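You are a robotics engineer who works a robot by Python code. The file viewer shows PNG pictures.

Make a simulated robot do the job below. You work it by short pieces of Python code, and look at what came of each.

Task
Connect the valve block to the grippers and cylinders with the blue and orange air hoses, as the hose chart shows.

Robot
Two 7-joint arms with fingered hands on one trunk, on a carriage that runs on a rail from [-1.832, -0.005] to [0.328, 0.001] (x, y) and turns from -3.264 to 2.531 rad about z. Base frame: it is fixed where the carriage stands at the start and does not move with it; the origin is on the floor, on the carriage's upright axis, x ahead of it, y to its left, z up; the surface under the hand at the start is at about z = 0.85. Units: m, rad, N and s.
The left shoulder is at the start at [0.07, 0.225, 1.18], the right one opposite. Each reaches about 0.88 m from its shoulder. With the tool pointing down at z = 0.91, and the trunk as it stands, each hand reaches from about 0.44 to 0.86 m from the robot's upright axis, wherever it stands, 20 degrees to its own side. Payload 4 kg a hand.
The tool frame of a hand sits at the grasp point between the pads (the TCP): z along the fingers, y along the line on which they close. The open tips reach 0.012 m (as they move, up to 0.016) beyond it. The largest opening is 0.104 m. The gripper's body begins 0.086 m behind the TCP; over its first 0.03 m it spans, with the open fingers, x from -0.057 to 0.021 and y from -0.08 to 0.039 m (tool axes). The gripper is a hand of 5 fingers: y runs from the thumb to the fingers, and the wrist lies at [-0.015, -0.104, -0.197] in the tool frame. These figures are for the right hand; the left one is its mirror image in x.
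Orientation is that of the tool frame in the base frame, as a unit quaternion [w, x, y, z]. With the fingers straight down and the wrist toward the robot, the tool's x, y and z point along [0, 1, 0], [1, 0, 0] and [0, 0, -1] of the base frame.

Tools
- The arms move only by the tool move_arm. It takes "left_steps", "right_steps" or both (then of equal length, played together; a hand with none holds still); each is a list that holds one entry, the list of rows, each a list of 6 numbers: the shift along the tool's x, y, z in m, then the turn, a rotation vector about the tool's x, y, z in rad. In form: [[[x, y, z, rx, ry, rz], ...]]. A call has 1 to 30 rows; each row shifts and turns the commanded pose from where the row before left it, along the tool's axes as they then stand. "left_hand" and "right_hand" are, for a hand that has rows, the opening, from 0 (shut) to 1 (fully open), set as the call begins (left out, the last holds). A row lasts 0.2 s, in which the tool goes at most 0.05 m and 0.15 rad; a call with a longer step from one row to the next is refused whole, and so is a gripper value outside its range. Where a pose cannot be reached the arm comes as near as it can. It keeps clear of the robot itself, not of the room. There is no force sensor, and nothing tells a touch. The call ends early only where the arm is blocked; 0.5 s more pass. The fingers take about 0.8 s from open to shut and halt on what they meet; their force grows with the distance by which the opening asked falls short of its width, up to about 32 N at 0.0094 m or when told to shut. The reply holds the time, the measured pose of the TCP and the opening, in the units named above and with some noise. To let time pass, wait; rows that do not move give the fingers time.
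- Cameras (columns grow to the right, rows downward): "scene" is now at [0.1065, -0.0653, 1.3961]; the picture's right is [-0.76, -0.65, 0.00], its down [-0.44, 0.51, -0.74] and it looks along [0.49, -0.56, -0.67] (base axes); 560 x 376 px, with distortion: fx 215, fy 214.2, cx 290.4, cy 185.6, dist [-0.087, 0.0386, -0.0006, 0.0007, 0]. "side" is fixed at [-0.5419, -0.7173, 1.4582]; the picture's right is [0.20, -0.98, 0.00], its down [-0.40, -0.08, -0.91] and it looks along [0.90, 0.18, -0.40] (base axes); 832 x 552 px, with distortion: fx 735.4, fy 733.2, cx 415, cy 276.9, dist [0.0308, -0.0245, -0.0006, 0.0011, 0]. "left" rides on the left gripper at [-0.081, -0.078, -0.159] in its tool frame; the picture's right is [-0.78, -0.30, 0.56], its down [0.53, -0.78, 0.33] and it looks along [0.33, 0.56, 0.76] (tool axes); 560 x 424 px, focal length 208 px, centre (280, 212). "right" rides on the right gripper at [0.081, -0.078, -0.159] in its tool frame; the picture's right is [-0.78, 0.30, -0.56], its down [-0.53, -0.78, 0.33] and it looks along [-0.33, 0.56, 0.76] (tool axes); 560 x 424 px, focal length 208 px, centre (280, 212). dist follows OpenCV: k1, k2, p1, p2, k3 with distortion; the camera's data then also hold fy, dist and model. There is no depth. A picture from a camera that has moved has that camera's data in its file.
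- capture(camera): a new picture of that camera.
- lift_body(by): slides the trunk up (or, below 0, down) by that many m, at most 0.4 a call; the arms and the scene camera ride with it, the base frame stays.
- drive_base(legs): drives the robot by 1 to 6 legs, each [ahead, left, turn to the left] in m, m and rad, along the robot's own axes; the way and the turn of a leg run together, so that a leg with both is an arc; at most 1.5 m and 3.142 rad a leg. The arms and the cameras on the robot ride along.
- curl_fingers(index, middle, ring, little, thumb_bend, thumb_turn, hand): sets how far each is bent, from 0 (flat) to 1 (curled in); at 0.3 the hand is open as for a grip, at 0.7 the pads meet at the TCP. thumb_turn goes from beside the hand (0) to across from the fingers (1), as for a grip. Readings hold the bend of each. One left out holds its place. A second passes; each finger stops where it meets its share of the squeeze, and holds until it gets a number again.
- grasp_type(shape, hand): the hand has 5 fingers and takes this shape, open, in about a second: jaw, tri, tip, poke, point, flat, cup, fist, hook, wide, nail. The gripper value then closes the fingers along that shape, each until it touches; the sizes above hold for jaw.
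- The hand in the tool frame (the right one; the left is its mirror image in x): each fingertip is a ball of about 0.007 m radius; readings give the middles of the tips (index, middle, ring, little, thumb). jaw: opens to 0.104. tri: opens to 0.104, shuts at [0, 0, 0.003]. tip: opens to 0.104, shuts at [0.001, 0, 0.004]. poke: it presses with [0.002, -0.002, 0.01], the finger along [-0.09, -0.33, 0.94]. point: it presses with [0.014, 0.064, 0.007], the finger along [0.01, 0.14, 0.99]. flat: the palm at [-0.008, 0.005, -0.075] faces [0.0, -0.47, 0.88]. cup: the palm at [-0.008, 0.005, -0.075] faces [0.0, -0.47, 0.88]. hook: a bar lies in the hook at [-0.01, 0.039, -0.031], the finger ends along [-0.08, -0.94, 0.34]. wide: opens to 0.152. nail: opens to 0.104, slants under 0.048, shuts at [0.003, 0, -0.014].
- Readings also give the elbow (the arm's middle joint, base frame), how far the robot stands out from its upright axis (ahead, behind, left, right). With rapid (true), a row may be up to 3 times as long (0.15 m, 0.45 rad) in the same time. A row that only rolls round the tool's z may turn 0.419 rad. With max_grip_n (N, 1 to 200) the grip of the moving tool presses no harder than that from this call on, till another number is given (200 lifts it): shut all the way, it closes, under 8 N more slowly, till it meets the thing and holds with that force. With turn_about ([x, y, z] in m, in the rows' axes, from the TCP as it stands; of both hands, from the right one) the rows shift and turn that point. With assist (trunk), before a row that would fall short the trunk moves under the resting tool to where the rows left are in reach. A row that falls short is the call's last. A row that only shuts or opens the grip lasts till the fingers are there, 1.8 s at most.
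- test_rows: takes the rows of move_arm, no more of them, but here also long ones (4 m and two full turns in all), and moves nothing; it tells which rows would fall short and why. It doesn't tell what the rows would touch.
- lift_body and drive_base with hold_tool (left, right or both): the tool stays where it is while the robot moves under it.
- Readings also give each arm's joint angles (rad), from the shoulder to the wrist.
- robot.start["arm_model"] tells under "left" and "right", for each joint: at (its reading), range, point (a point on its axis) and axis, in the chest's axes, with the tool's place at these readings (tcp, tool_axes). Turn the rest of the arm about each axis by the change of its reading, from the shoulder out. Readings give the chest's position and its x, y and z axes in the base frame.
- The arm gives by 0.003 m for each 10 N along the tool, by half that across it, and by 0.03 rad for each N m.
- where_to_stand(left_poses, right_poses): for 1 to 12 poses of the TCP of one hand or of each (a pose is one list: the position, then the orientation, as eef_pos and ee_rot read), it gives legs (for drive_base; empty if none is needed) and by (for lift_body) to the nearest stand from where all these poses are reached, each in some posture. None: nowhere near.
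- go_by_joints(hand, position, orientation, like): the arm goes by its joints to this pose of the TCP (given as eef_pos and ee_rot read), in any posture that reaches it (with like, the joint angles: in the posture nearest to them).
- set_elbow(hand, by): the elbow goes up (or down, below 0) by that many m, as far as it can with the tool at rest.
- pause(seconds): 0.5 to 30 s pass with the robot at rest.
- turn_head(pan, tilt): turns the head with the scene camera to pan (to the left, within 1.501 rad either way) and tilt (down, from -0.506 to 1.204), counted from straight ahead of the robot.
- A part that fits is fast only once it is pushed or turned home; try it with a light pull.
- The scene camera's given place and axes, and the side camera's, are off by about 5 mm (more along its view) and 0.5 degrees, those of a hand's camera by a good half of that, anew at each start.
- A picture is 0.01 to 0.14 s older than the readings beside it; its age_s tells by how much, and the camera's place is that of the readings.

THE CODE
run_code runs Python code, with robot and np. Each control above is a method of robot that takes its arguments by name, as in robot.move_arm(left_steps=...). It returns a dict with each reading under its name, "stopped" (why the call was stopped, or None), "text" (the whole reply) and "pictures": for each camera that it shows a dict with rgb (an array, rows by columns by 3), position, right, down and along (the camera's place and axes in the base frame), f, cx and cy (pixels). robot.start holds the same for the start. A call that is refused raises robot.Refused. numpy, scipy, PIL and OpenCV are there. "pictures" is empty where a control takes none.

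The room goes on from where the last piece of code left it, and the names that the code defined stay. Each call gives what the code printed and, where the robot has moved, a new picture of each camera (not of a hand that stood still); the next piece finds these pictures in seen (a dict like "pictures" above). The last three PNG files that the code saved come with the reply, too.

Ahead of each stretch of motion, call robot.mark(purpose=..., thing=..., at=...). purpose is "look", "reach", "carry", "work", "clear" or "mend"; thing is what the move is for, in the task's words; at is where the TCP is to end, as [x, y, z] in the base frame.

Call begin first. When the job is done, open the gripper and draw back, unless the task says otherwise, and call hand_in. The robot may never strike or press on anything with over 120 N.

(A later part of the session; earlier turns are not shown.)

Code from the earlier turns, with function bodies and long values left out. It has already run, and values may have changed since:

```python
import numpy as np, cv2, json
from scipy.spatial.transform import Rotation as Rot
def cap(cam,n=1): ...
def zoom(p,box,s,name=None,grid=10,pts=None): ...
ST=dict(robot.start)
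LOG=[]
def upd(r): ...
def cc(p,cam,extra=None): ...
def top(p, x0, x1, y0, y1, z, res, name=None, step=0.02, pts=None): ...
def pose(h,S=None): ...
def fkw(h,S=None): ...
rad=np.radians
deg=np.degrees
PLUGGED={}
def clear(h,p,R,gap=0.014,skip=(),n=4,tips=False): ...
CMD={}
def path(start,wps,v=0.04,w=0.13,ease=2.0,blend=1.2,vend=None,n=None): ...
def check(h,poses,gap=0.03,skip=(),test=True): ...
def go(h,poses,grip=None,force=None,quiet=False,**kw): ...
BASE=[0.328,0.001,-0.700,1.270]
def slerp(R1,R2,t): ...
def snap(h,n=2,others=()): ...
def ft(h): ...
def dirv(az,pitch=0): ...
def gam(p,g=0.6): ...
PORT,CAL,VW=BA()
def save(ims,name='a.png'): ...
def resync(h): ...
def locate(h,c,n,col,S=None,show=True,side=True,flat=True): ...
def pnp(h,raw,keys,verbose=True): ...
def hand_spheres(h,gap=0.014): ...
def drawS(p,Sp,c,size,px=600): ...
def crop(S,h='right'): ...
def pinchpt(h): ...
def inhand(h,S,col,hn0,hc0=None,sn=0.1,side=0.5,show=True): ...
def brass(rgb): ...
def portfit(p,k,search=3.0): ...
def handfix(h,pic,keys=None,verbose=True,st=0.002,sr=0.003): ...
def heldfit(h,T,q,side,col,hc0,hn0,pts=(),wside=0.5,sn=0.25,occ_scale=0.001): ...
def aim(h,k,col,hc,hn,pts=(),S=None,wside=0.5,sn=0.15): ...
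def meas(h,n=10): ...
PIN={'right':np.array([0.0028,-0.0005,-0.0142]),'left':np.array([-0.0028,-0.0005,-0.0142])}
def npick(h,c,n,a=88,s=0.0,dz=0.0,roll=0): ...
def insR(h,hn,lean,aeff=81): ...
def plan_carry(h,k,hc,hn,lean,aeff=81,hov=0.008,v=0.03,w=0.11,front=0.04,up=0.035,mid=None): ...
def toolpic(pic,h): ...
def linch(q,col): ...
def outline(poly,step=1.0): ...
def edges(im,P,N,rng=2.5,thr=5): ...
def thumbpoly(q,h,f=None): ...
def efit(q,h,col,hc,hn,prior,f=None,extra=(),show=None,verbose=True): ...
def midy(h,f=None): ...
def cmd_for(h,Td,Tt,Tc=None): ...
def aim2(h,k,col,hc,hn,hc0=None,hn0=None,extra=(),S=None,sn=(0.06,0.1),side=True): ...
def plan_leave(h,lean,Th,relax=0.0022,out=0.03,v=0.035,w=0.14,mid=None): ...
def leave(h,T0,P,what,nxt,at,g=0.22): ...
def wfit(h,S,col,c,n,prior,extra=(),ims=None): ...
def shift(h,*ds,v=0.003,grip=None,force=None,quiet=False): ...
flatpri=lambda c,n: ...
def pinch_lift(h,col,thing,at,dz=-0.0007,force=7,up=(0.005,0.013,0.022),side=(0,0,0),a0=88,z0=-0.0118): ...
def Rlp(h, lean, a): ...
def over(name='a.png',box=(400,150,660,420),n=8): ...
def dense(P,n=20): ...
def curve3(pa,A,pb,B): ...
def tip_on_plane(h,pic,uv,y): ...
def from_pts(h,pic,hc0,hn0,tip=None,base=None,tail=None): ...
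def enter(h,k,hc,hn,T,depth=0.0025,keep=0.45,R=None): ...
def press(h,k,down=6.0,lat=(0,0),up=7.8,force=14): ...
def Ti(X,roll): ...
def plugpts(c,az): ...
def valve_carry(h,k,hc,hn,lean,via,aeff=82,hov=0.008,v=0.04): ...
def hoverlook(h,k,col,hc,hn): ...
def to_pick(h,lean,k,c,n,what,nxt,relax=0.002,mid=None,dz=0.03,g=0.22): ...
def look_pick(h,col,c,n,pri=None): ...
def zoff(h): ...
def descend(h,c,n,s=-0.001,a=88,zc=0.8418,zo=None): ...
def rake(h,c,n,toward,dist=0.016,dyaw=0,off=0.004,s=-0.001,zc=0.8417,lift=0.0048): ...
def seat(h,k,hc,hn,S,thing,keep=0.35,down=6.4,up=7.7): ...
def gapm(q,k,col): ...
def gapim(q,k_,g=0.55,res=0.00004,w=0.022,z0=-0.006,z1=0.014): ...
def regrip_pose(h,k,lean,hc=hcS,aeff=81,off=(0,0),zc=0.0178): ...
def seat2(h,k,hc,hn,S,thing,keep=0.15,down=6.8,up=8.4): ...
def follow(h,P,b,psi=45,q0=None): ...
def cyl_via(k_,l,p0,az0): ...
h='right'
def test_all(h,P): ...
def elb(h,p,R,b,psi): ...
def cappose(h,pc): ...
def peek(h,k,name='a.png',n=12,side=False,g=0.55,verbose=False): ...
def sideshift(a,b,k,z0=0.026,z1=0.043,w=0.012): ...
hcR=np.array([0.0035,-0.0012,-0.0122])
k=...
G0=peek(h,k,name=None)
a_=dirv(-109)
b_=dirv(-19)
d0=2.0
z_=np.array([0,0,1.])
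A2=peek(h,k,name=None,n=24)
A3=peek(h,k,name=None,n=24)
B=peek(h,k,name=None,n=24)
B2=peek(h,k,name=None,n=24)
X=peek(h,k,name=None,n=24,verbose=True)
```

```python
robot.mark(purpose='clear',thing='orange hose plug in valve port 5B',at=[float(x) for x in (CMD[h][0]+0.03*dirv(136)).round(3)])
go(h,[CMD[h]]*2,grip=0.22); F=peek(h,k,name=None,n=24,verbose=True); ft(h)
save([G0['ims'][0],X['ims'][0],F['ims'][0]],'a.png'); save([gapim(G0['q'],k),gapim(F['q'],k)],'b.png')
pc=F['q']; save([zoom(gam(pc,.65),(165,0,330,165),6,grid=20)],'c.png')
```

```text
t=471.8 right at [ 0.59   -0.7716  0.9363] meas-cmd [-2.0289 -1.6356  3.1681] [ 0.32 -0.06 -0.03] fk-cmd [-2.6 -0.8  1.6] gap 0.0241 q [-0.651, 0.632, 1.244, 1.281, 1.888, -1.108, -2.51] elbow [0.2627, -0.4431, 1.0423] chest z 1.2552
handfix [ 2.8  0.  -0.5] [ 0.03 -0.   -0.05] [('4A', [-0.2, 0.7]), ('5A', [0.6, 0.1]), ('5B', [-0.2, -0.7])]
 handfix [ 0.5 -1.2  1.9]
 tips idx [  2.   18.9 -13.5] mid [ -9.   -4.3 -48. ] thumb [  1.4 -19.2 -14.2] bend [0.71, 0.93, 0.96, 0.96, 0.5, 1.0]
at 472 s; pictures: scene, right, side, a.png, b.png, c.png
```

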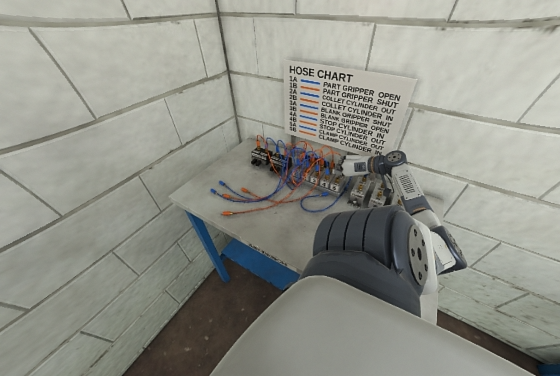

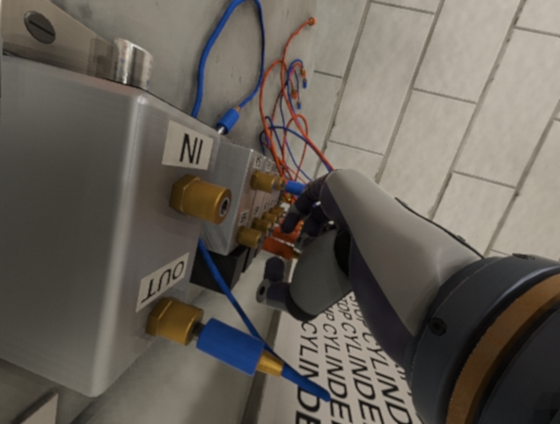

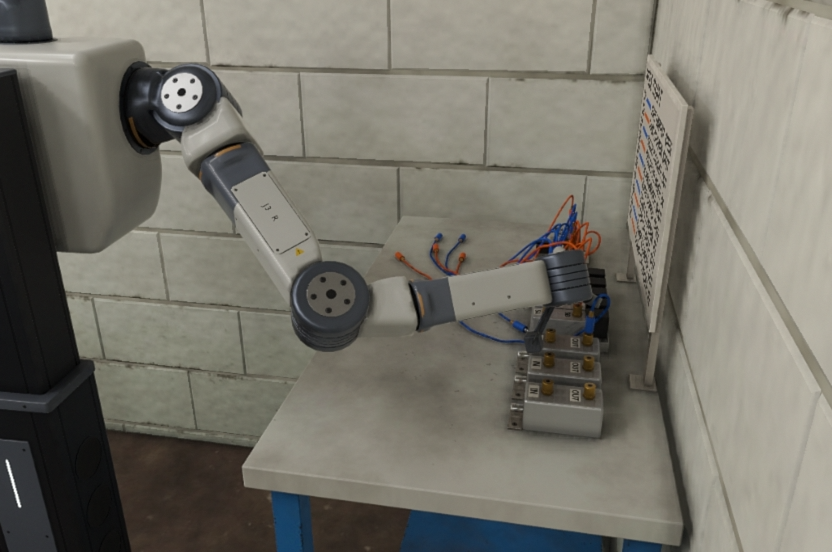

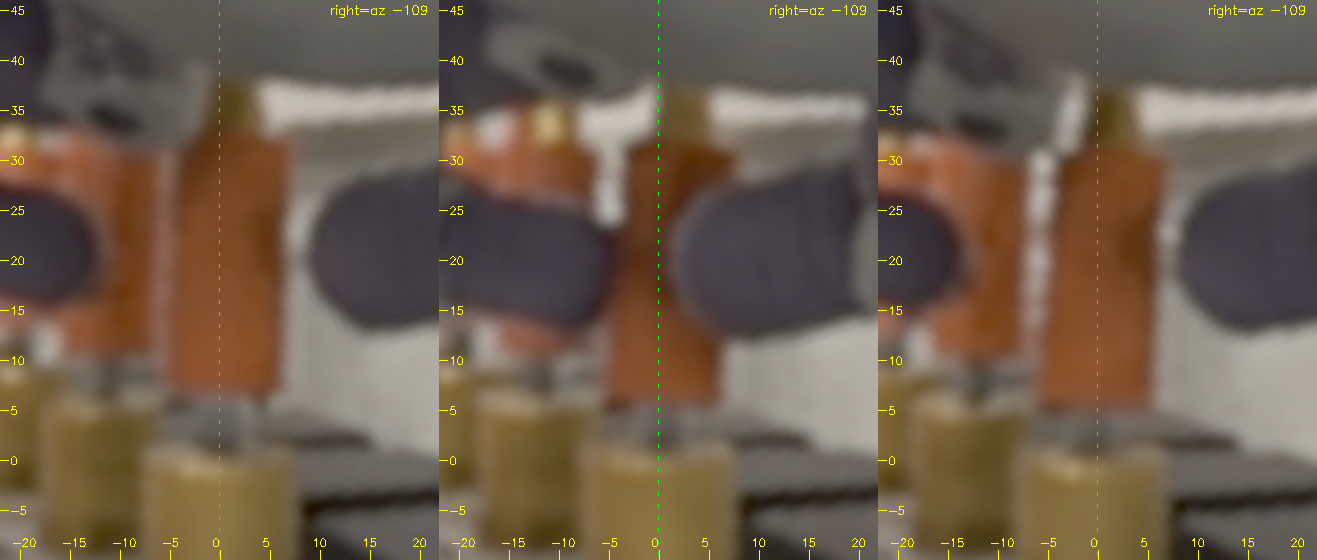

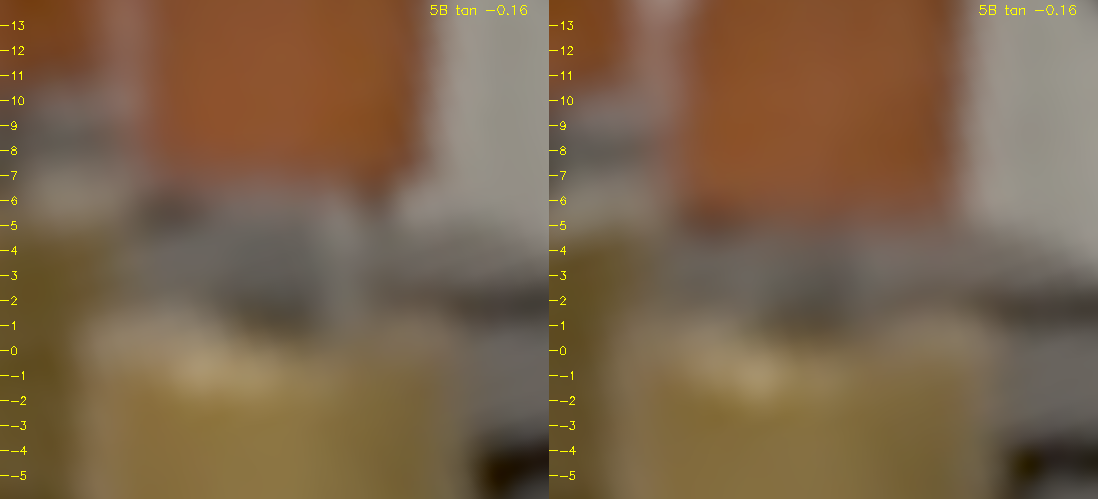

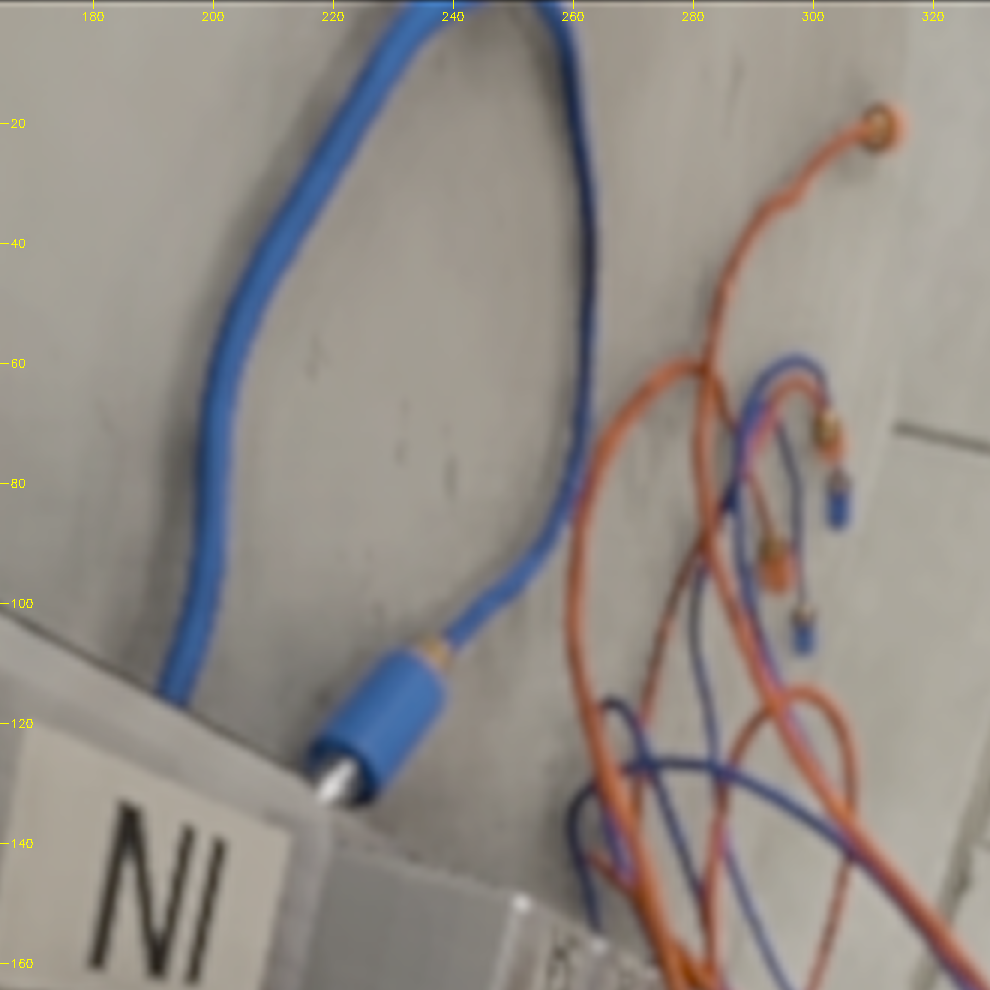

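```python
sc=cc(cap('scene',12),'scene'); sd=cc(cap('side',12),'side',VW['side'])
save([top(gam(sc,.8),0.50,0.76,-0.72,-0.50,0.851,0.0004),top(gam(F['q'],.65),0.50,0.76,-0.72,-0.50,0.851,0.0004),top(gam(sd,.8),0.50,0.76,-0.72,-0.50,0.851,0.0004)],'a.png')
print(PIN)
for L in LOG:
    for hh in ('left','right'):
        if L.get(hh+'_shape')=='nail' and 0.055<L.get(hh+'_finger_gap',0)<0.09: last=(hh,L['t'],L[hh+'_finger_gap'],L[hh+'_fingertips'],L[hh+'_bend'])
print(last)
```

```text
{'right': array([ 0.0028, -0.0005, -0.0142]), 'left': array([-0.0028, -0.0005, -0.0142])}
('left', 227.0, 0.0709, [[0.0004, 0.042, 0.0036], [0.0093, -0.0047, -0.0469], [0.0251, -0.0069, -0.0553], [0.0359, -0.0093, -0.0622], [-0.0005, -0.0427, 0.0033]], [0.43, 0.93, 0.95, 0.96, 0.43, 1.0])
at 472 s; pictures: a.png
```

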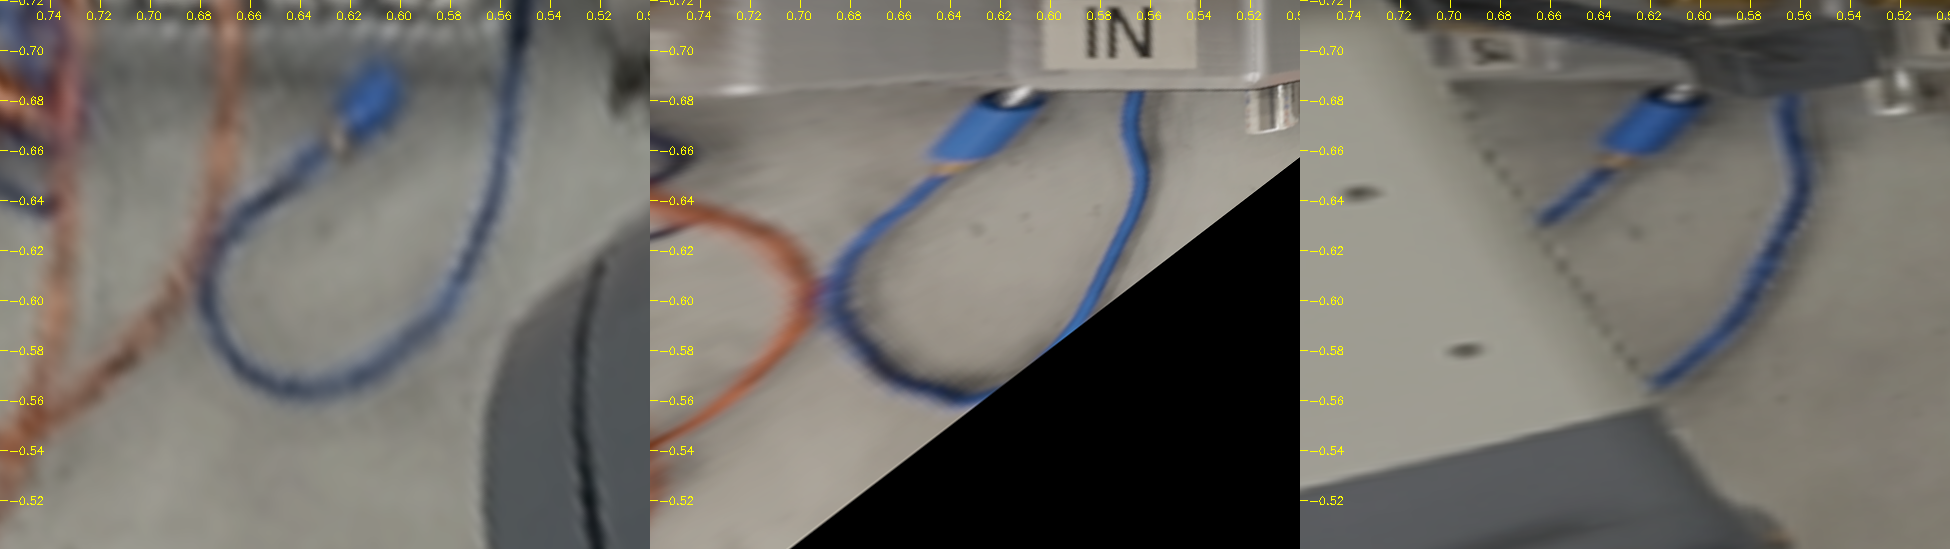

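```python
from scipy.optimize import minimize
from scipy.interpolate import splprep,splev
pts=np.array([(0.552,-0.71),(0.556,-0.66),(0.572,-0.615),(0.595,-0.582),(0.635,-0.563),(0.666,-0.577),(0.678,-0.603),(0.666,-0.632),(0.645,-0.647),(0.628,-0.661),(0.599,-0.691)])
tck,_=splprep(pts.T,s=0); Q=np.array(splev(np.linspace(0,1,2000),tck)).T; s=np.r_[0,np.cumsum(np.linalg.norm(np.diff(Q,axis=0),axis=1))]
N=34; ds=s[-1]/N; Q0=np.stack([np.interp(np.arange(N+1)*ds,s,Q[:,i]) for i in (0,1)],1); th0=np.unwrap(np.arctan2(*np.diff(Q0,axis=0).T[::-1]))
def sim(fpath,Lb=0.06,mp=0.3,stick=False,step=0.003,plastic=0.5):
    th=th0.copy(); kb=np.ones(N-1)*Lb**3/ds; kb[-4:]*=40; w=np.ones(N+1)*ds; w[-4:]+=mp/4; rest=np.diff(th0)*plastic; rest[-4:]=0
    pos=lambda t:np.vstack([Q0[0],Q0[0]+np.cumsum(ds*np.stack([np.cos(t),np.sin(t)],1),0)])
    F=np.array(fpath); sl=np.r_[0,np.cumsum(np.linalg.norm(np.diff(F,axis=0),axis=1))]; out=[pos(th)]
    for u in np.arange(0,sl[-1]+1e-9,step):
        f=np.array([np.interp(u,sl,F[:,i]) for i in (0,1)]); X0=pos(th)
        def E(t):
            X=pos(t); d=X-X0; r=np.sqrt((d**2).sum(1)+1e-8); b=np.diff(t)-rest; e=0.5*(kb*b*b).sum()+(w*r).sum()+0.5*kb[0]*0.3*(t[0]-th0[0])**2
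            gX=w[:,None]*d/r[:,None]
            for al in (0,0.5):
                M=X[:-1]*(1-al)+X[1:]*al; v=M-f; dd=np.linalg.norm(v,axis=1); pen=np.maximum(0,0.010-dd); e+=0.5*2e3*(pen**2).sum(); g=-2e3*pen[:,None]*v/dd[:,None]; gX[:-1]+=g*(1-al); gX[1:]+=g*al
            G=np.cumsum(gX[::-1],0)[::-1][1:]; g=ds*(-G[:,0]*np.sin(t)+G[:,1]*np.cos(t)); g[1:]+=kb*b; g[:-1]-=kb*b; g[0]+=kb[0]*0.3*(t[0]-th0[0])
            return e*1e3,g*1e3
        th=minimize(E,th,jac=True,method='L-BFGS-B',options=dict(maxiter=1500,maxfun=3000,ftol=1e-12,gtol=1e-7)).x; out.append(pos(th))
    return out
paths=[[(0.63,-0.595),(0.63,-0.55),(0.60,-0.52),(0.47,-0.52)],[(0.635,-0.595),(0.635,-0.47),(0.60,-0.44),(0.52,-0.44)],[(0.61,-0.60),(0.55,-0.55),(0.44,-0.55)],[(0.635,-0.595),(0.64,-0.40)]]
ims=[]
for fp in paths:
    im=np.full((480,450,3),235,np.uint8); m=lambda U:np.round(np.stack([(0.76-np.array(U)[:,0])/0.0008,(np.array(U)[:,1]+0.72)/0.0008],1)).astype(np.int32)
    cv2.polylines(im,[m(Q0)],False,(170,170,170),2); cv2.polylines(im,[m(fp)],False,(0,160,0),1)
    for Lb,col in ((0.045,(0,0,255)),(0.07,(255,0,0))):
        X_=sim(fp,Lb=Lb)[-1]; cv2.polylines(im,[m(X_)],False,col,2); cv2.polylines(im,[m(X_[-5:])],False,col,7); d=X_[-1]-X_[-4]; print(fp[-1],Lb,X_[-3].round(3),deg(np.arctan2(d[1],d[0])).round())
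    ims.append(im)
save(ims,'a.png')
```

```text
(0.47, -0.52) 0.045 [ 0.568 -0.574] -40.0
(0.47, -0.52) 0.07 [ 0.571 -0.558] -39.0
(0.52, -0.44) 0.045 [ 0.617 -0.663] -114.0
(0.52, -0.44) 0.07 [ 0.577 -0.419] 4.0
(0.44, -0.55) 0.045 [ 0.548 -0.607] -39.0
(0.44, -0.55) 0.07 [ 0.548 -0.593] -40.0
(0.64, -0.4) 0.045 [ 0.617 -0.662] -114.0
(0.64, -0.4) 0.07 [ 0.644 -0.381] 48.0
at 472 s; pictures: a.png
```

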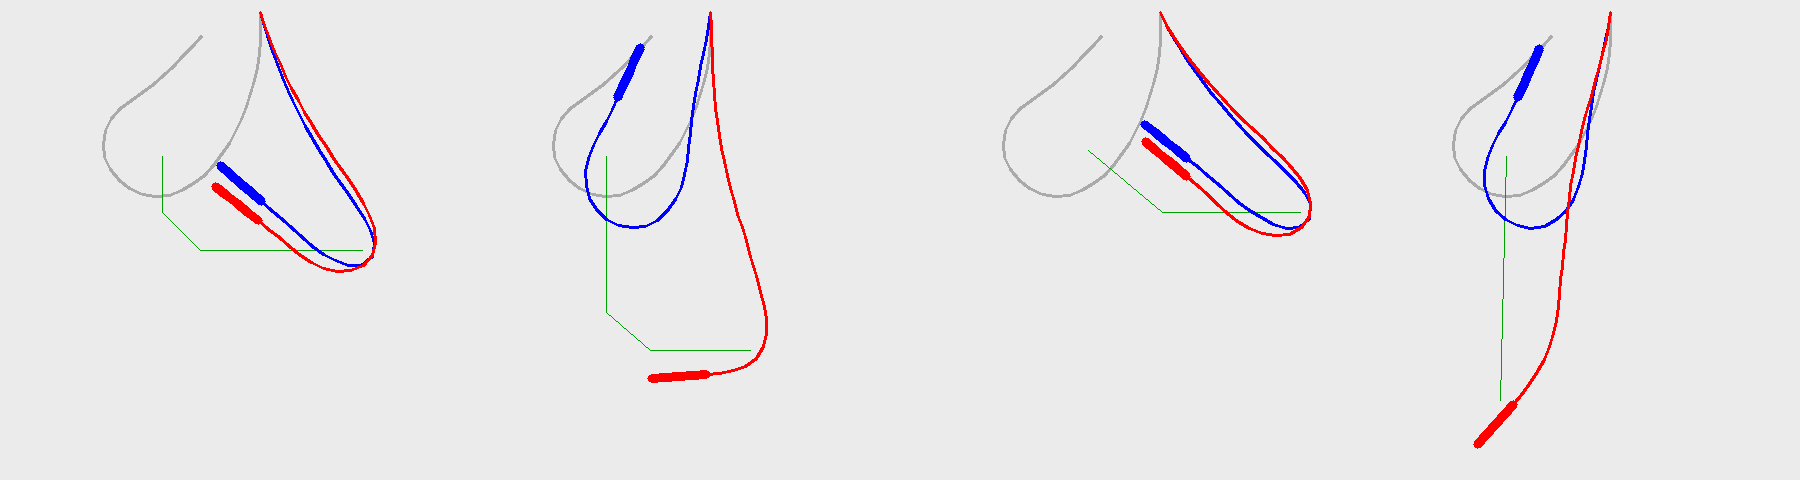

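```python
TIPI=np.array([0.0,0.042,0.0036])
def tip_pose(xy,z,lean,roll=12,tip=None):
    R=Rlp(h,lean,0); tip=TIPI if tip is None else tip
    Rs=[R@Rot.from_rotvec([rad(r_),0,0]).as_matrix() for r_ in (roll,-roll)]; R=min(Rs,key=lambda R:(R@TIPI)[2]); return (np.r_[xy,z]-R@tip,R)
p,R=CMD[h]; u2=dirv(136)
Ha=tip_pose((0.632,-0.598),0.885,35)
Pa=path((p,R),[(p+0.028*u2+[0,0,0.008],R,0.02),(np.array([0.555,-0.68,1.0]),Rlp(h,120,44)),(np.array([0.595,-0.59,0.97]),Rlp(h,70,14)),(Ha[0]+[0,0,0.025],Ha[1]),(Ha[0],Ha[1],0.02)],v=0.04,w=0.14)
cl=sorted([(clear(h,a,b,0.023 if i<3 else 0.07,('5B',) if i<2 else (),1)[0],i) for i,(a,b) in enumerate(Pa)])[:3]; print(len(Pa),cl)
Pd=path(Ha,[tip_pose((0.632,-0.598),0.857,33)+(0.012,),tip_pose((0.64,-0.51),0.857,8),tip_pose((0.615,-0.478),0.857,-6),tip_pose((0.55,-0.475),0.857,-20)],v=0.014,w=0.1,ease=1.5)
print(len(Pd),sorted([clear(h,a,b,0.07,('table',),1)[0] for a,b in Pd])[:2])
print(test_all(h,Pa+Pd))
for T in (Pa[8],Pa[-1],Pd[len(Pd)//2],Pd[-1]): print([elb(h,*T,BASE,ps) for ps in (45,65)])
```

```text
20 [((0.0155, '4A', 'index'), 0), ((0.0189, '5A', 'index'), 1), ((0.0285, '5B', 'thumb'), 2)]
18 [(0.0729, 'V', 'index'), (0.0729, 'V', 'index')]
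every row is in reach
right fingertips at the last pose, as now bent (base frame): [[0.557, -0.459, 0.882], [0.552, -0.441, 0.919], [0.537, -0.434, 0.929], [0.527, -0.431, 0.935], [0.57, -0.423, 0.891]]
[([0.23, -0.38, 1.01], [-0.7, 0.4, 1.3, 2.1, 1.0, -1.2, -0.8]), ([0.18, -0.41, 1.09], [-1.0, 0.5, 1.2, 2.1, 1.1, -1.0, -0.7])]
[([0.29, -0.41, 1.0], [-0.5, 0.5, 0.9, 2.1, 0.5, -1.6, 0.6]), ([0.25, -0.46, 1.07], [-0.8, 0.7, 0.9, 2.1, 0.7, -1.4, 0.8])]
[([0.3, -0.4, 0.99], [-0.5, 0.5, 0.5, 2.2, 0.3, -1.8, 1.3]), ([0.29, -0.47, 1.06], [-0.6, 0.8, 0.5, 2.2, 0.5, -1.7, 1.6])]
[None, ([0.26, -0.45, 1.05], [-0.7, 0.7, 0.4, 2.4, 0.4, -2.0, 2.1])]
at 472 s; pictures: scene, side
```

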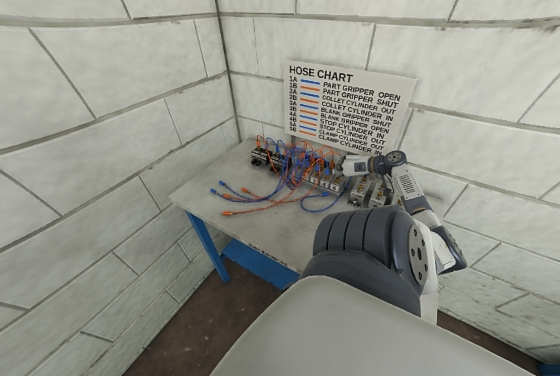

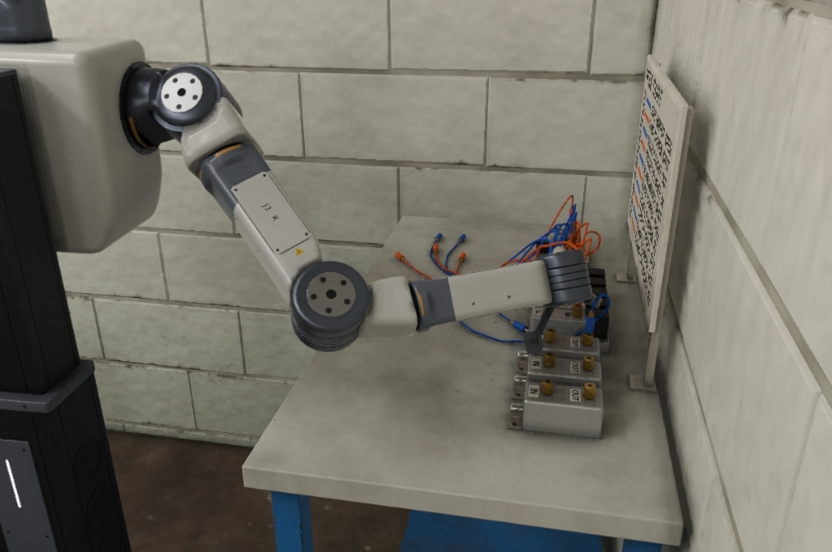

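```python
go(h,Pa[:5],quiet=True)
robot.mark(purpose='mend',thing='loose blue hose plug that came out of port 5A: draw it into the open by its hose',at=[float(x) for x in Pd[-1][0].round(3)])
go(h,Pa[5:],grip=0.68); ft(h)
S=snap(h,8); tip=np.array(ST['right_fingertips'][0]); print('tip',(pose(h)[0]+CMD[h][1]@tip).round(4),(fkw(h)[0]+CMD[h][1]@tip).round(4))
save([top(gam(S[h],.7),0.50,0.76,-0.72,-0.46,0.851,0.0004,pts=[[0.632,-0.598]])],'a.png')
```

```text
t=476.8 right at [ 0.6074 -0.5652  0.8988] meas-cmd [-1.4655 -0.2394  1.5464] [ 0.13 -0.26  0.09] fk-cmd [-2.9 -1.9  2.5] gap 0.0709 q [-0.463, 0.478, 0.922, 2.082, 0.517, -1.646, 0.492] elbow [0.2944, -0.3971, 0.9851] chest z 1.2562
 tips idx [-0.1 41.5  2.9] mid [ -9.   -4.3 -48. ] thumb [  0.5 -42.7   2.8] bend [0.43, 0.93, 0.95, 0.96, 0.45, 1.0]
tip [ 0.6303 -0.598   0.8873] [ 0.6288 -0.5996  0.8883]
at 477 s; pictures: scene, right, side, a.png
```

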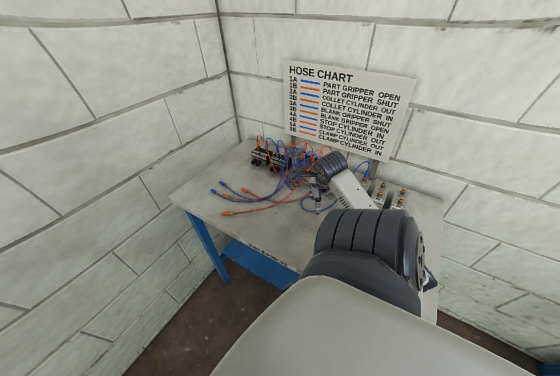

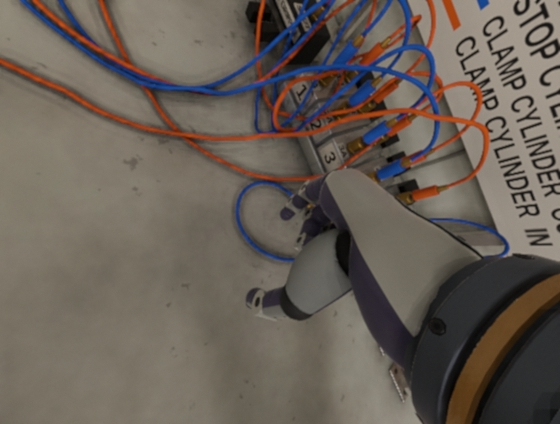

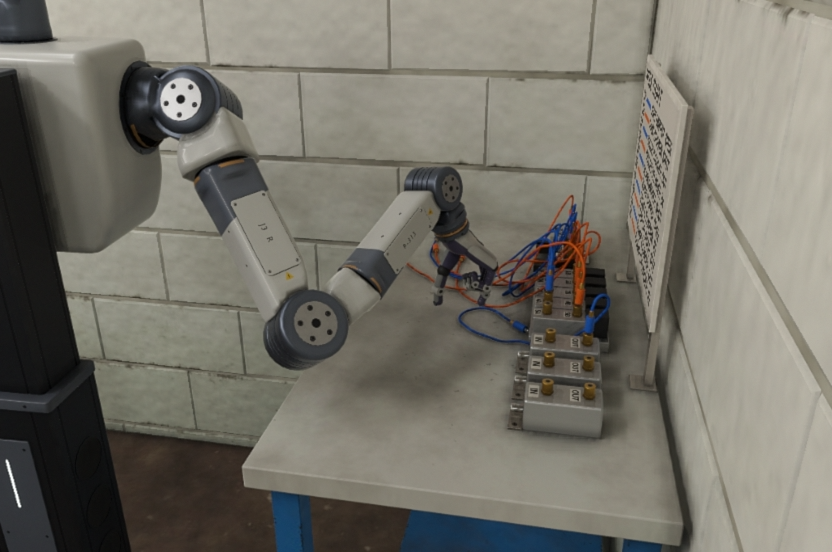

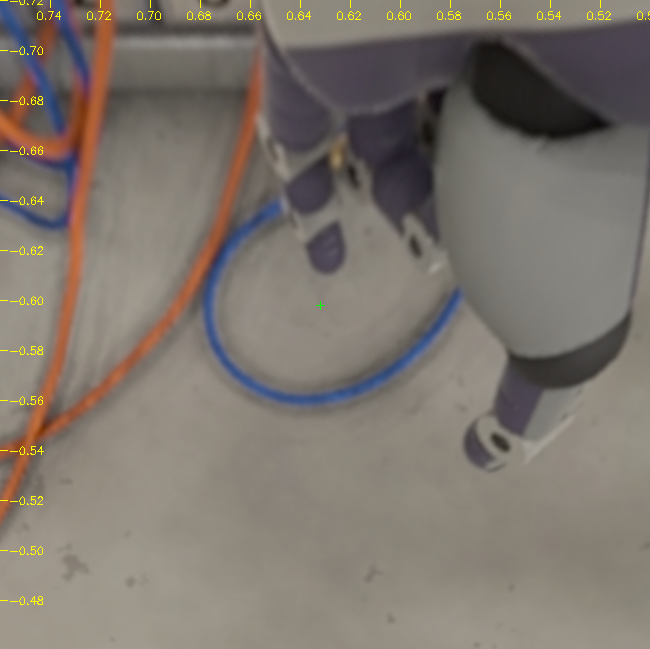

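```python
zt=0.8547
P1=path(CMD[h],[tip_pose((0.634,-0.597),zt+0.008,34)+(0.014,),tip_pose((0.634,-0.592),zt,33)+(0.006,),tip_pose((0.641,-0.505),zt,10)],v=0.012,w=0.1,ease=1.2)
go(h,P1); tip=np.array(ST['right_fingertips'][0]); print('tip',(pose(h)[0]+CMD[h][1]@tip).round(4),(fkw(h)[0]+CMD[h][1]@tip).round(4))
S=snap(h,8); save([top(gam(S[h],.7),0.48,0.76,-0.72,-0.42,0.851,0.0005),top(gam(S['side'],.8),0.48,0.76,-0.72,-0.42,0.851,0.0005)],'a.png')
```

```text
t=479.8 right at [ 0.6321 -0.4654  0.8706] meas-cmd [-1.8961 -0.121   3.6464] [-0.03  0.11 -0.07] fk-cmd [-1.9 -0.9  3.7] gap 0.0709 q [-0.304, 0.284, 0.597, 2.244, 0.047, -1.878, 0.981] elbow [0.3289, -0.3335, 0.9439] chest z 1.256
tip [ 0.6391 -0.5061  0.859 ] [ 0.6391 -0.5069  0.8591]
at 480 s; pictures: scene, right, side, a.png
```

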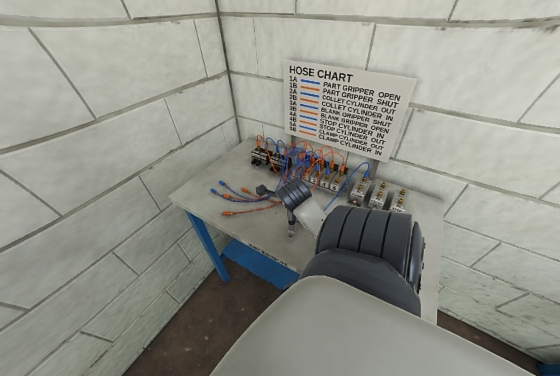

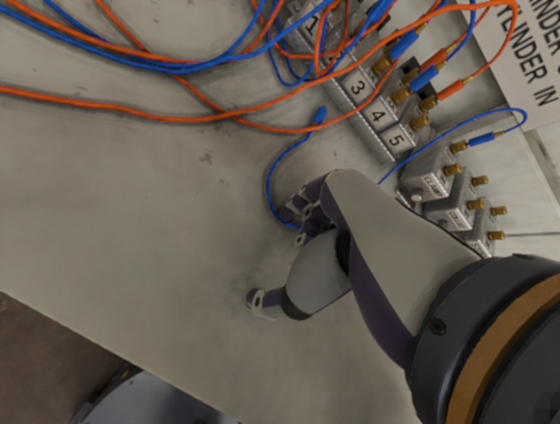

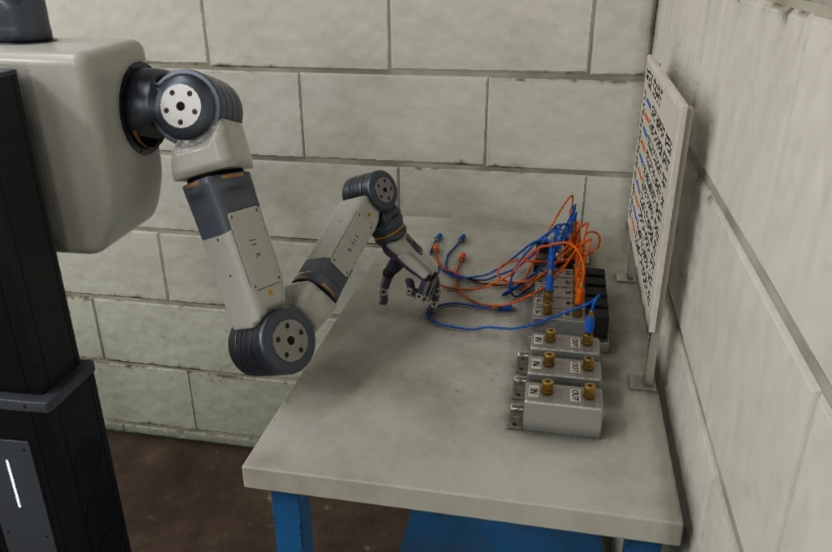

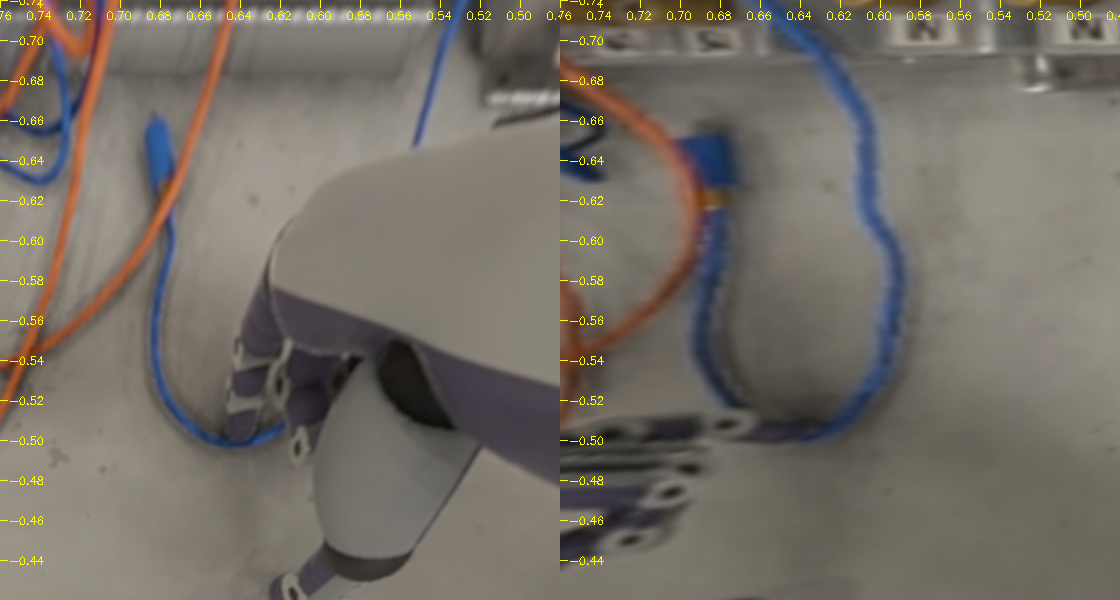

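```python
upd(robot.set_elbow(hand='right',by=0.10)); print(ST['right_elbow'],ST['right_joint angles'],((pose(h)[0]-CMD[h][0])*1e3).round(1))
zt=0.8543
P2=path(CMD[h],[tip_pose((0.61,-0.497),zt,4),tip_pose((0.55,-0.497),zt,-4),tip_pose((0.485,-0.51),zt,-12)],v=0.014,w=0.1,ease=1.2)
t=test_all(h,P2); print(t[:300]); print([elb(h,*P2[-1],BASE,ps) for ps in (55,65,80)])
```

```text
[0.2919, -0.4621, 1.0433] [-0.607, 0.744, 0.45, 2.248, 0.421, -1.74, 1.541] [-2.   0.2  3.6]
every row is in reach
right fingertips at the last pose, as now bent (base frame): [[0.483, -0.512, 0.857], [0.482, -0.475, 0.916], [0.466, -0.471, 0.925], [0.455, -0.469, 0.931], [0.5, -0.43, 0.876]]
[([0.19, -0.33, 1.02], [-0.8, 0.3, 0.8, 2.4, 0.3, -1.8, 1.5]), ([0.17, -0.37, 1.05], [-0.9, 0.4, 0.7, 2.4, 0.3, -1.7, 1.6]), ([0.17, -0.42, 1.11], [-1.1, 0.6, 0.7, 2.4, 0.4, -1.6, 1.9])]
at 481 s; pictures: scene, side
```

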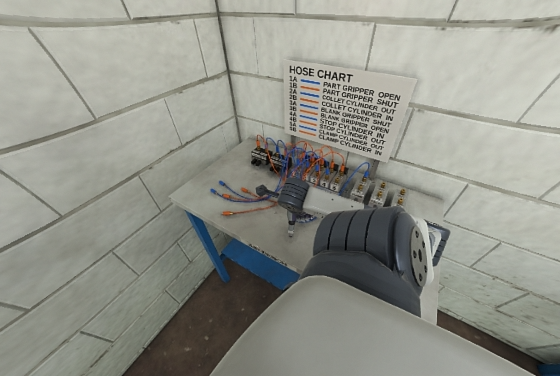

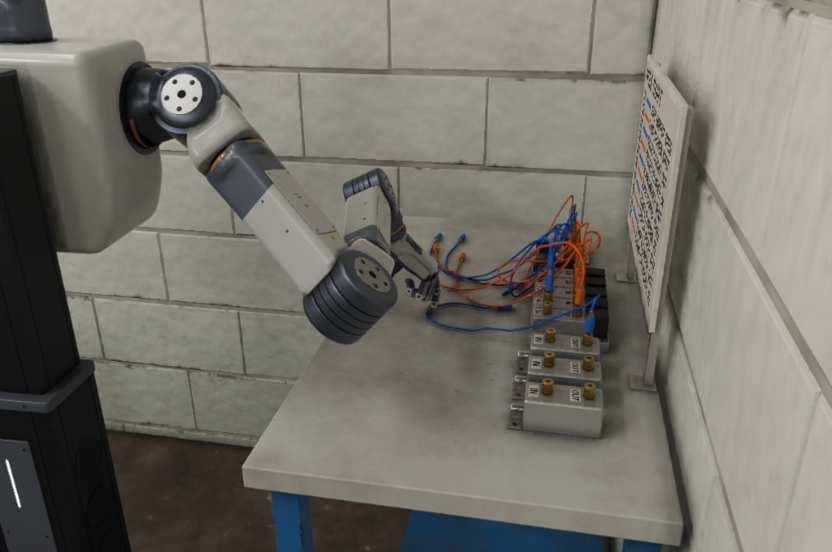

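```python
go(h,P2); tip=np.array(ST['right_fingertips'][0]); print('tip',(pose(h)[0]+CMD[h][1]@tip).round(4))
S=snap(h,8); save([top(gam(S[h],.7),0.44,0.74,-0.72,-0.42,0.853,0.0005),top(gam(S['side'],.8),0.44,0.74,-0.72,-0.42,0.853,0.0005)],'a.png')
```

```text
t=483.6 right at [ 0.4928 -0.47    0.8702] meas-cmd [-0.5859  0.5477  3.6464] [0.14 0.18 0.25] fk-cmd [-2.6 -0.5  3.1] gap 0.0711 q [-0.962, 0.408, 0.724, 2.435, 0.365, -1.728, 1.67] elbow [0.1692, -0.3783, 1.0683] chest z 1.2546
tip [ 0.4848 -0.5083  0.8587]
at 484 s; pictures: scene, right, side, a.png
```

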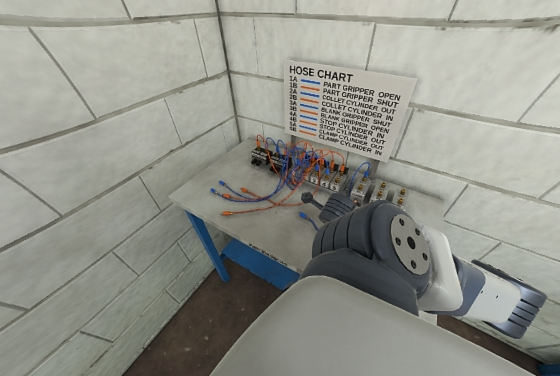

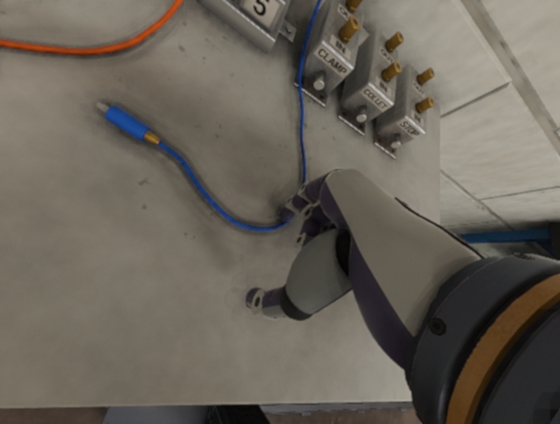

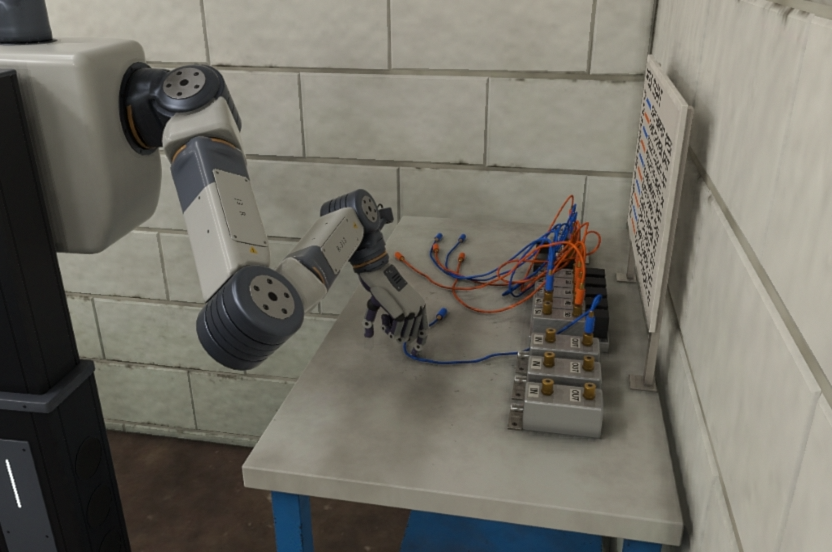

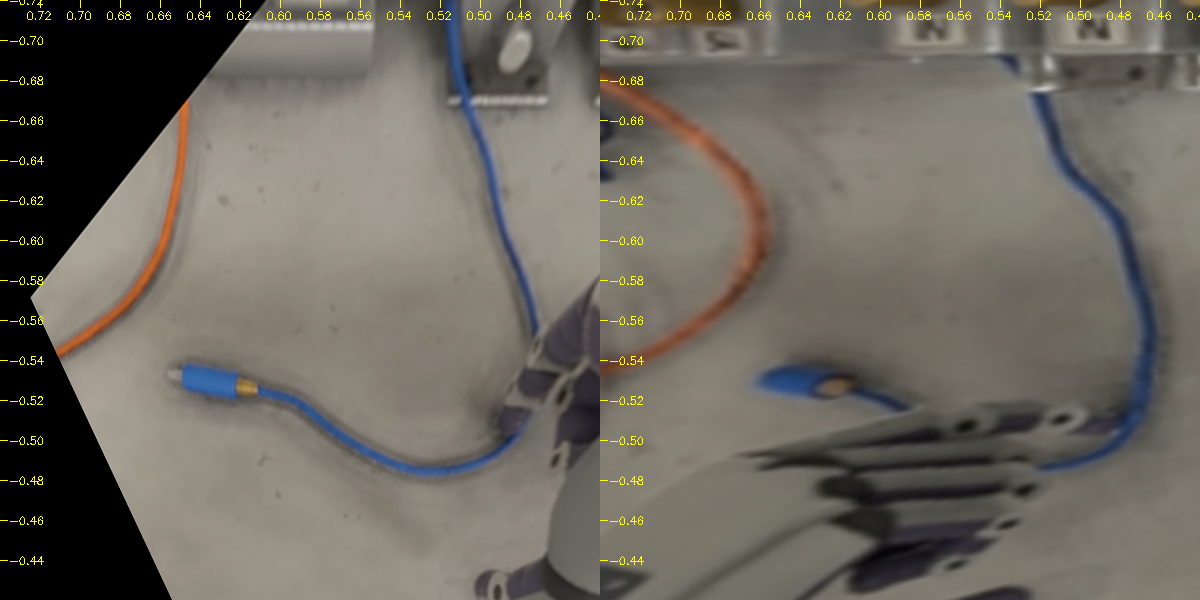

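```python
c=np.array([0.6355,-0.5295,0.8543]); n=dirv(-10); Th=npick(h,c,n,88,dz=0.03); p,R=CMD[h]
P=path(CMD[h],[(p+[0.004,0,0.022],R,0.015),((p+Th[0])/2+[0,0,0.028],slerp(R,Th[1],0.7)),(Th[0]+[0,0,0.008],Th[1]),(Th[0],Th[1],0.012)],v=0.035,w=0.12,ease=1.5); check(h,P,0.03)
robot.mark(purpose='reach',thing='loose blue hose plug for valve port 5A',at=[0.635,-0.53,0.842])
go(h,P,grip=0.22); c1,n1,S=look_pick(h,'b',c,n); print(c1,n1,zoff(h))
```

```text
8 rows; clearance [((0.0255, 'table', 'index'), 0), ((0.029, 'table', 'thumb'), 7), ((0.0329, 'table', 'thumb'), 6)]
every row is in reach
right fingertips at the last pose, as now bent (base frame): [[0.624, -0.572, 0.869], [0.622, -0.525, 0.919], [0.606, -0.519, 0.928], [0.595, -0.516, 0.933], [0.639, -0.488, 0.871]]
t=485.7 right at [ 0.6311 -0.5308  0.8742] meas-cmd [-2.0454 -1.2075  4.1891] [ 0.3   0.02 -0.21] fk-cmd [-2.6 -0.2  3.5] gap 0.0228 q [-0.534, 0.768, 0.401, 2.136, 0.22, -1.864, 1.801] elbow [0.3123, -0.4674, 1.0429] chest z 1.2562
plug [ 0.6342 -0.5276  0.8543] az -9.9 pitch -0.0
plug [ 0.6342 -0.5276  0.8543] az -9.9 pitch -0.0
[ 0.6342 -0.5276  0.8543] [ 0.9852 -0.1716 -0.0003] 0.0038505139791085163
at 486 s; pictures: scene, right, side, a.png
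```

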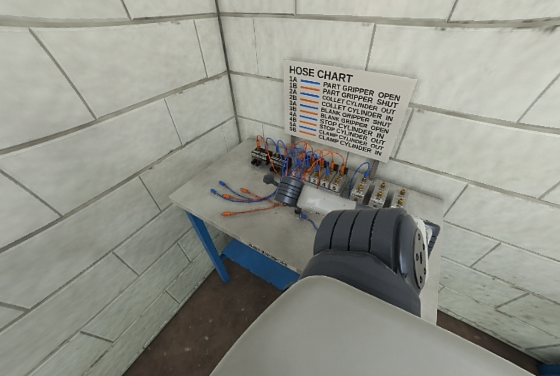

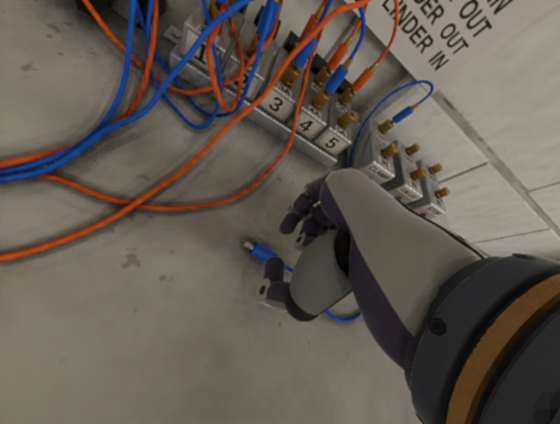

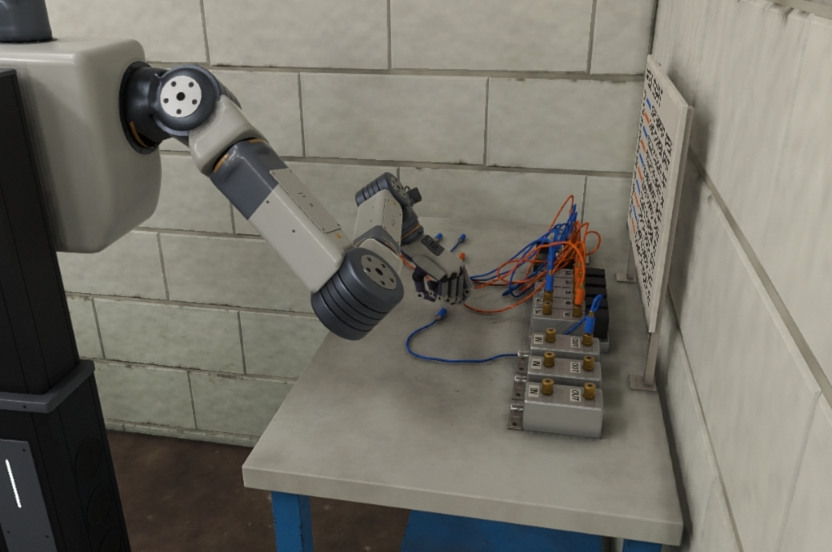

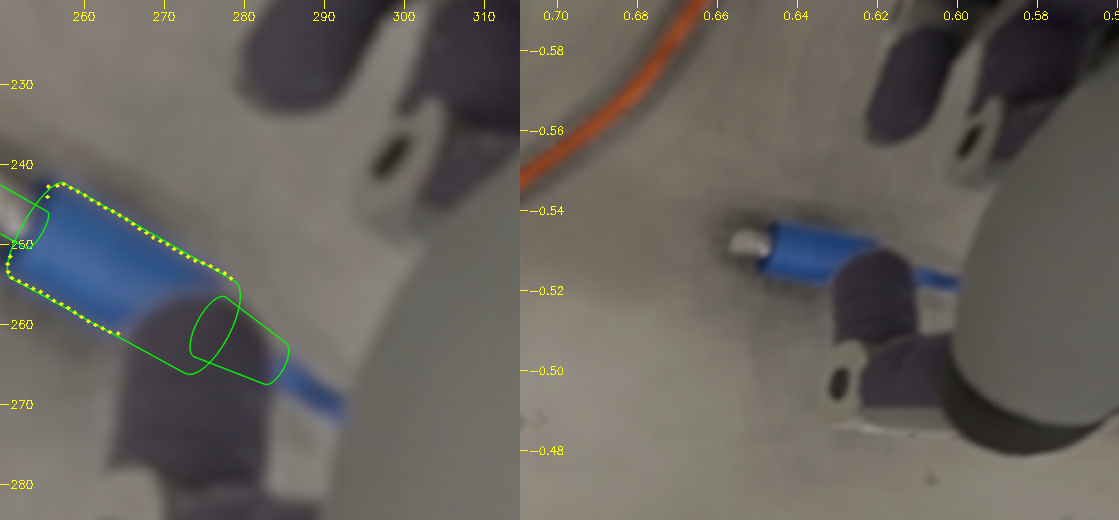

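```python
resync(h); c1,n1,S=look_pick(h,'b',c1,n1); print(c1,n1,zoff(h))
descend(h,c1,n1,zc=0.8414)
hc0,hn0,HC,HN=pinch_lift(h,'b','blue hose plug back to valve port 5A',PORT['5A']+[0,0,0.025],dz=0,z0=-0.0118); print(HC,HN)
```

```text
resync right [-1.3 -0.8  2.4] [ 0.29 -0.   -0.17]
plug [ 0.6319 -0.5292  0.8543] az -9.5 pitch 0.0
plug [ 0.6318 -0.5292  0.8543] az -9.6 pitch 0.0
[ 0.6318 -0.5292  0.8543] [ 0.9861 -0.1662  0.0004] 0.0014192819324290173
t=486.9 right at [ 0.6274 -0.5279  0.8436] meas-cmd [-1.0901  1.2412  3.1935] [ 0.29  0.02 -0.07] fk-cmd [-2.   1.7  2.3] gap 0.0231 q [-0.545, 0.731, 0.349, 2.089, 0.168, -1.785, 1.815] elbow [0.3028, -0.4592, 1.035] chest z 1.2563
t=488.3 right at [ 0.6278 -0.5285  0.8419] meas-cmd [-0.6901  0.6412  1.4935] [ 0.28 -0.09 -0.18] fk-cmd [-2.4  1.1  1.7] gap 0.0107 q [-0.545, 0.731, 0.347, 2.087, 0.164, -1.784, 1.815] elbow [0.3042, -0.4584, 1.0327] chest z 1.2562
 tips idx [  4.5  10.9 -15.5] mid [ -9.2  -3.5 -51.4] thumb [  3.  -13.4 -15.4] bend [0.75, 0.95, 0.97, 0.98, 0.5, 1.0]
 in hand mm [  5.9  -0.3 -12.1] n [ 0.999 -0.031  0.03 ] a 88.3 tip [ 28.3  -1.  -11.4] fat [ 0.16 -0.84] pts 46 4 rms 0.29
t=489.4 right at [ 0.6275 -0.5288  0.8632] meas-cmd [-0.9901  0.3412  0.7935] [ 0.17  0.03 -0.07] fk-cmd [-1.9  0.8  0.7] gap 0.0087 q [-0.552, 0.754, 0.389, 2.129, 0.204, -1.833, 1.805] elbow [0.3049, -0.4615, 1.0406] chest z 1.2566
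 tips idx [  4.    9.4 -13.6] mid [ -8.6  -1.8 -58.8] thumb [  1.8 -12.6 -16.6] bend [0.74, 1.0, 1.0, 1.0, 0.5, 1.0]
 in hand mm [  5.9  -0.3 -11.8] n [ 0.999 -0.047  0.026] a 88.5 tip [ 28.4  -1.3 -11.2] fat [-0.09 -0.99] pts 50 4 rms 0.17
[ 0.0059 -0.0003 -0.0118] [ 0.9985 -0.0473  0.0257]
at 489 s; pictures: scene, right, side, a.png
```

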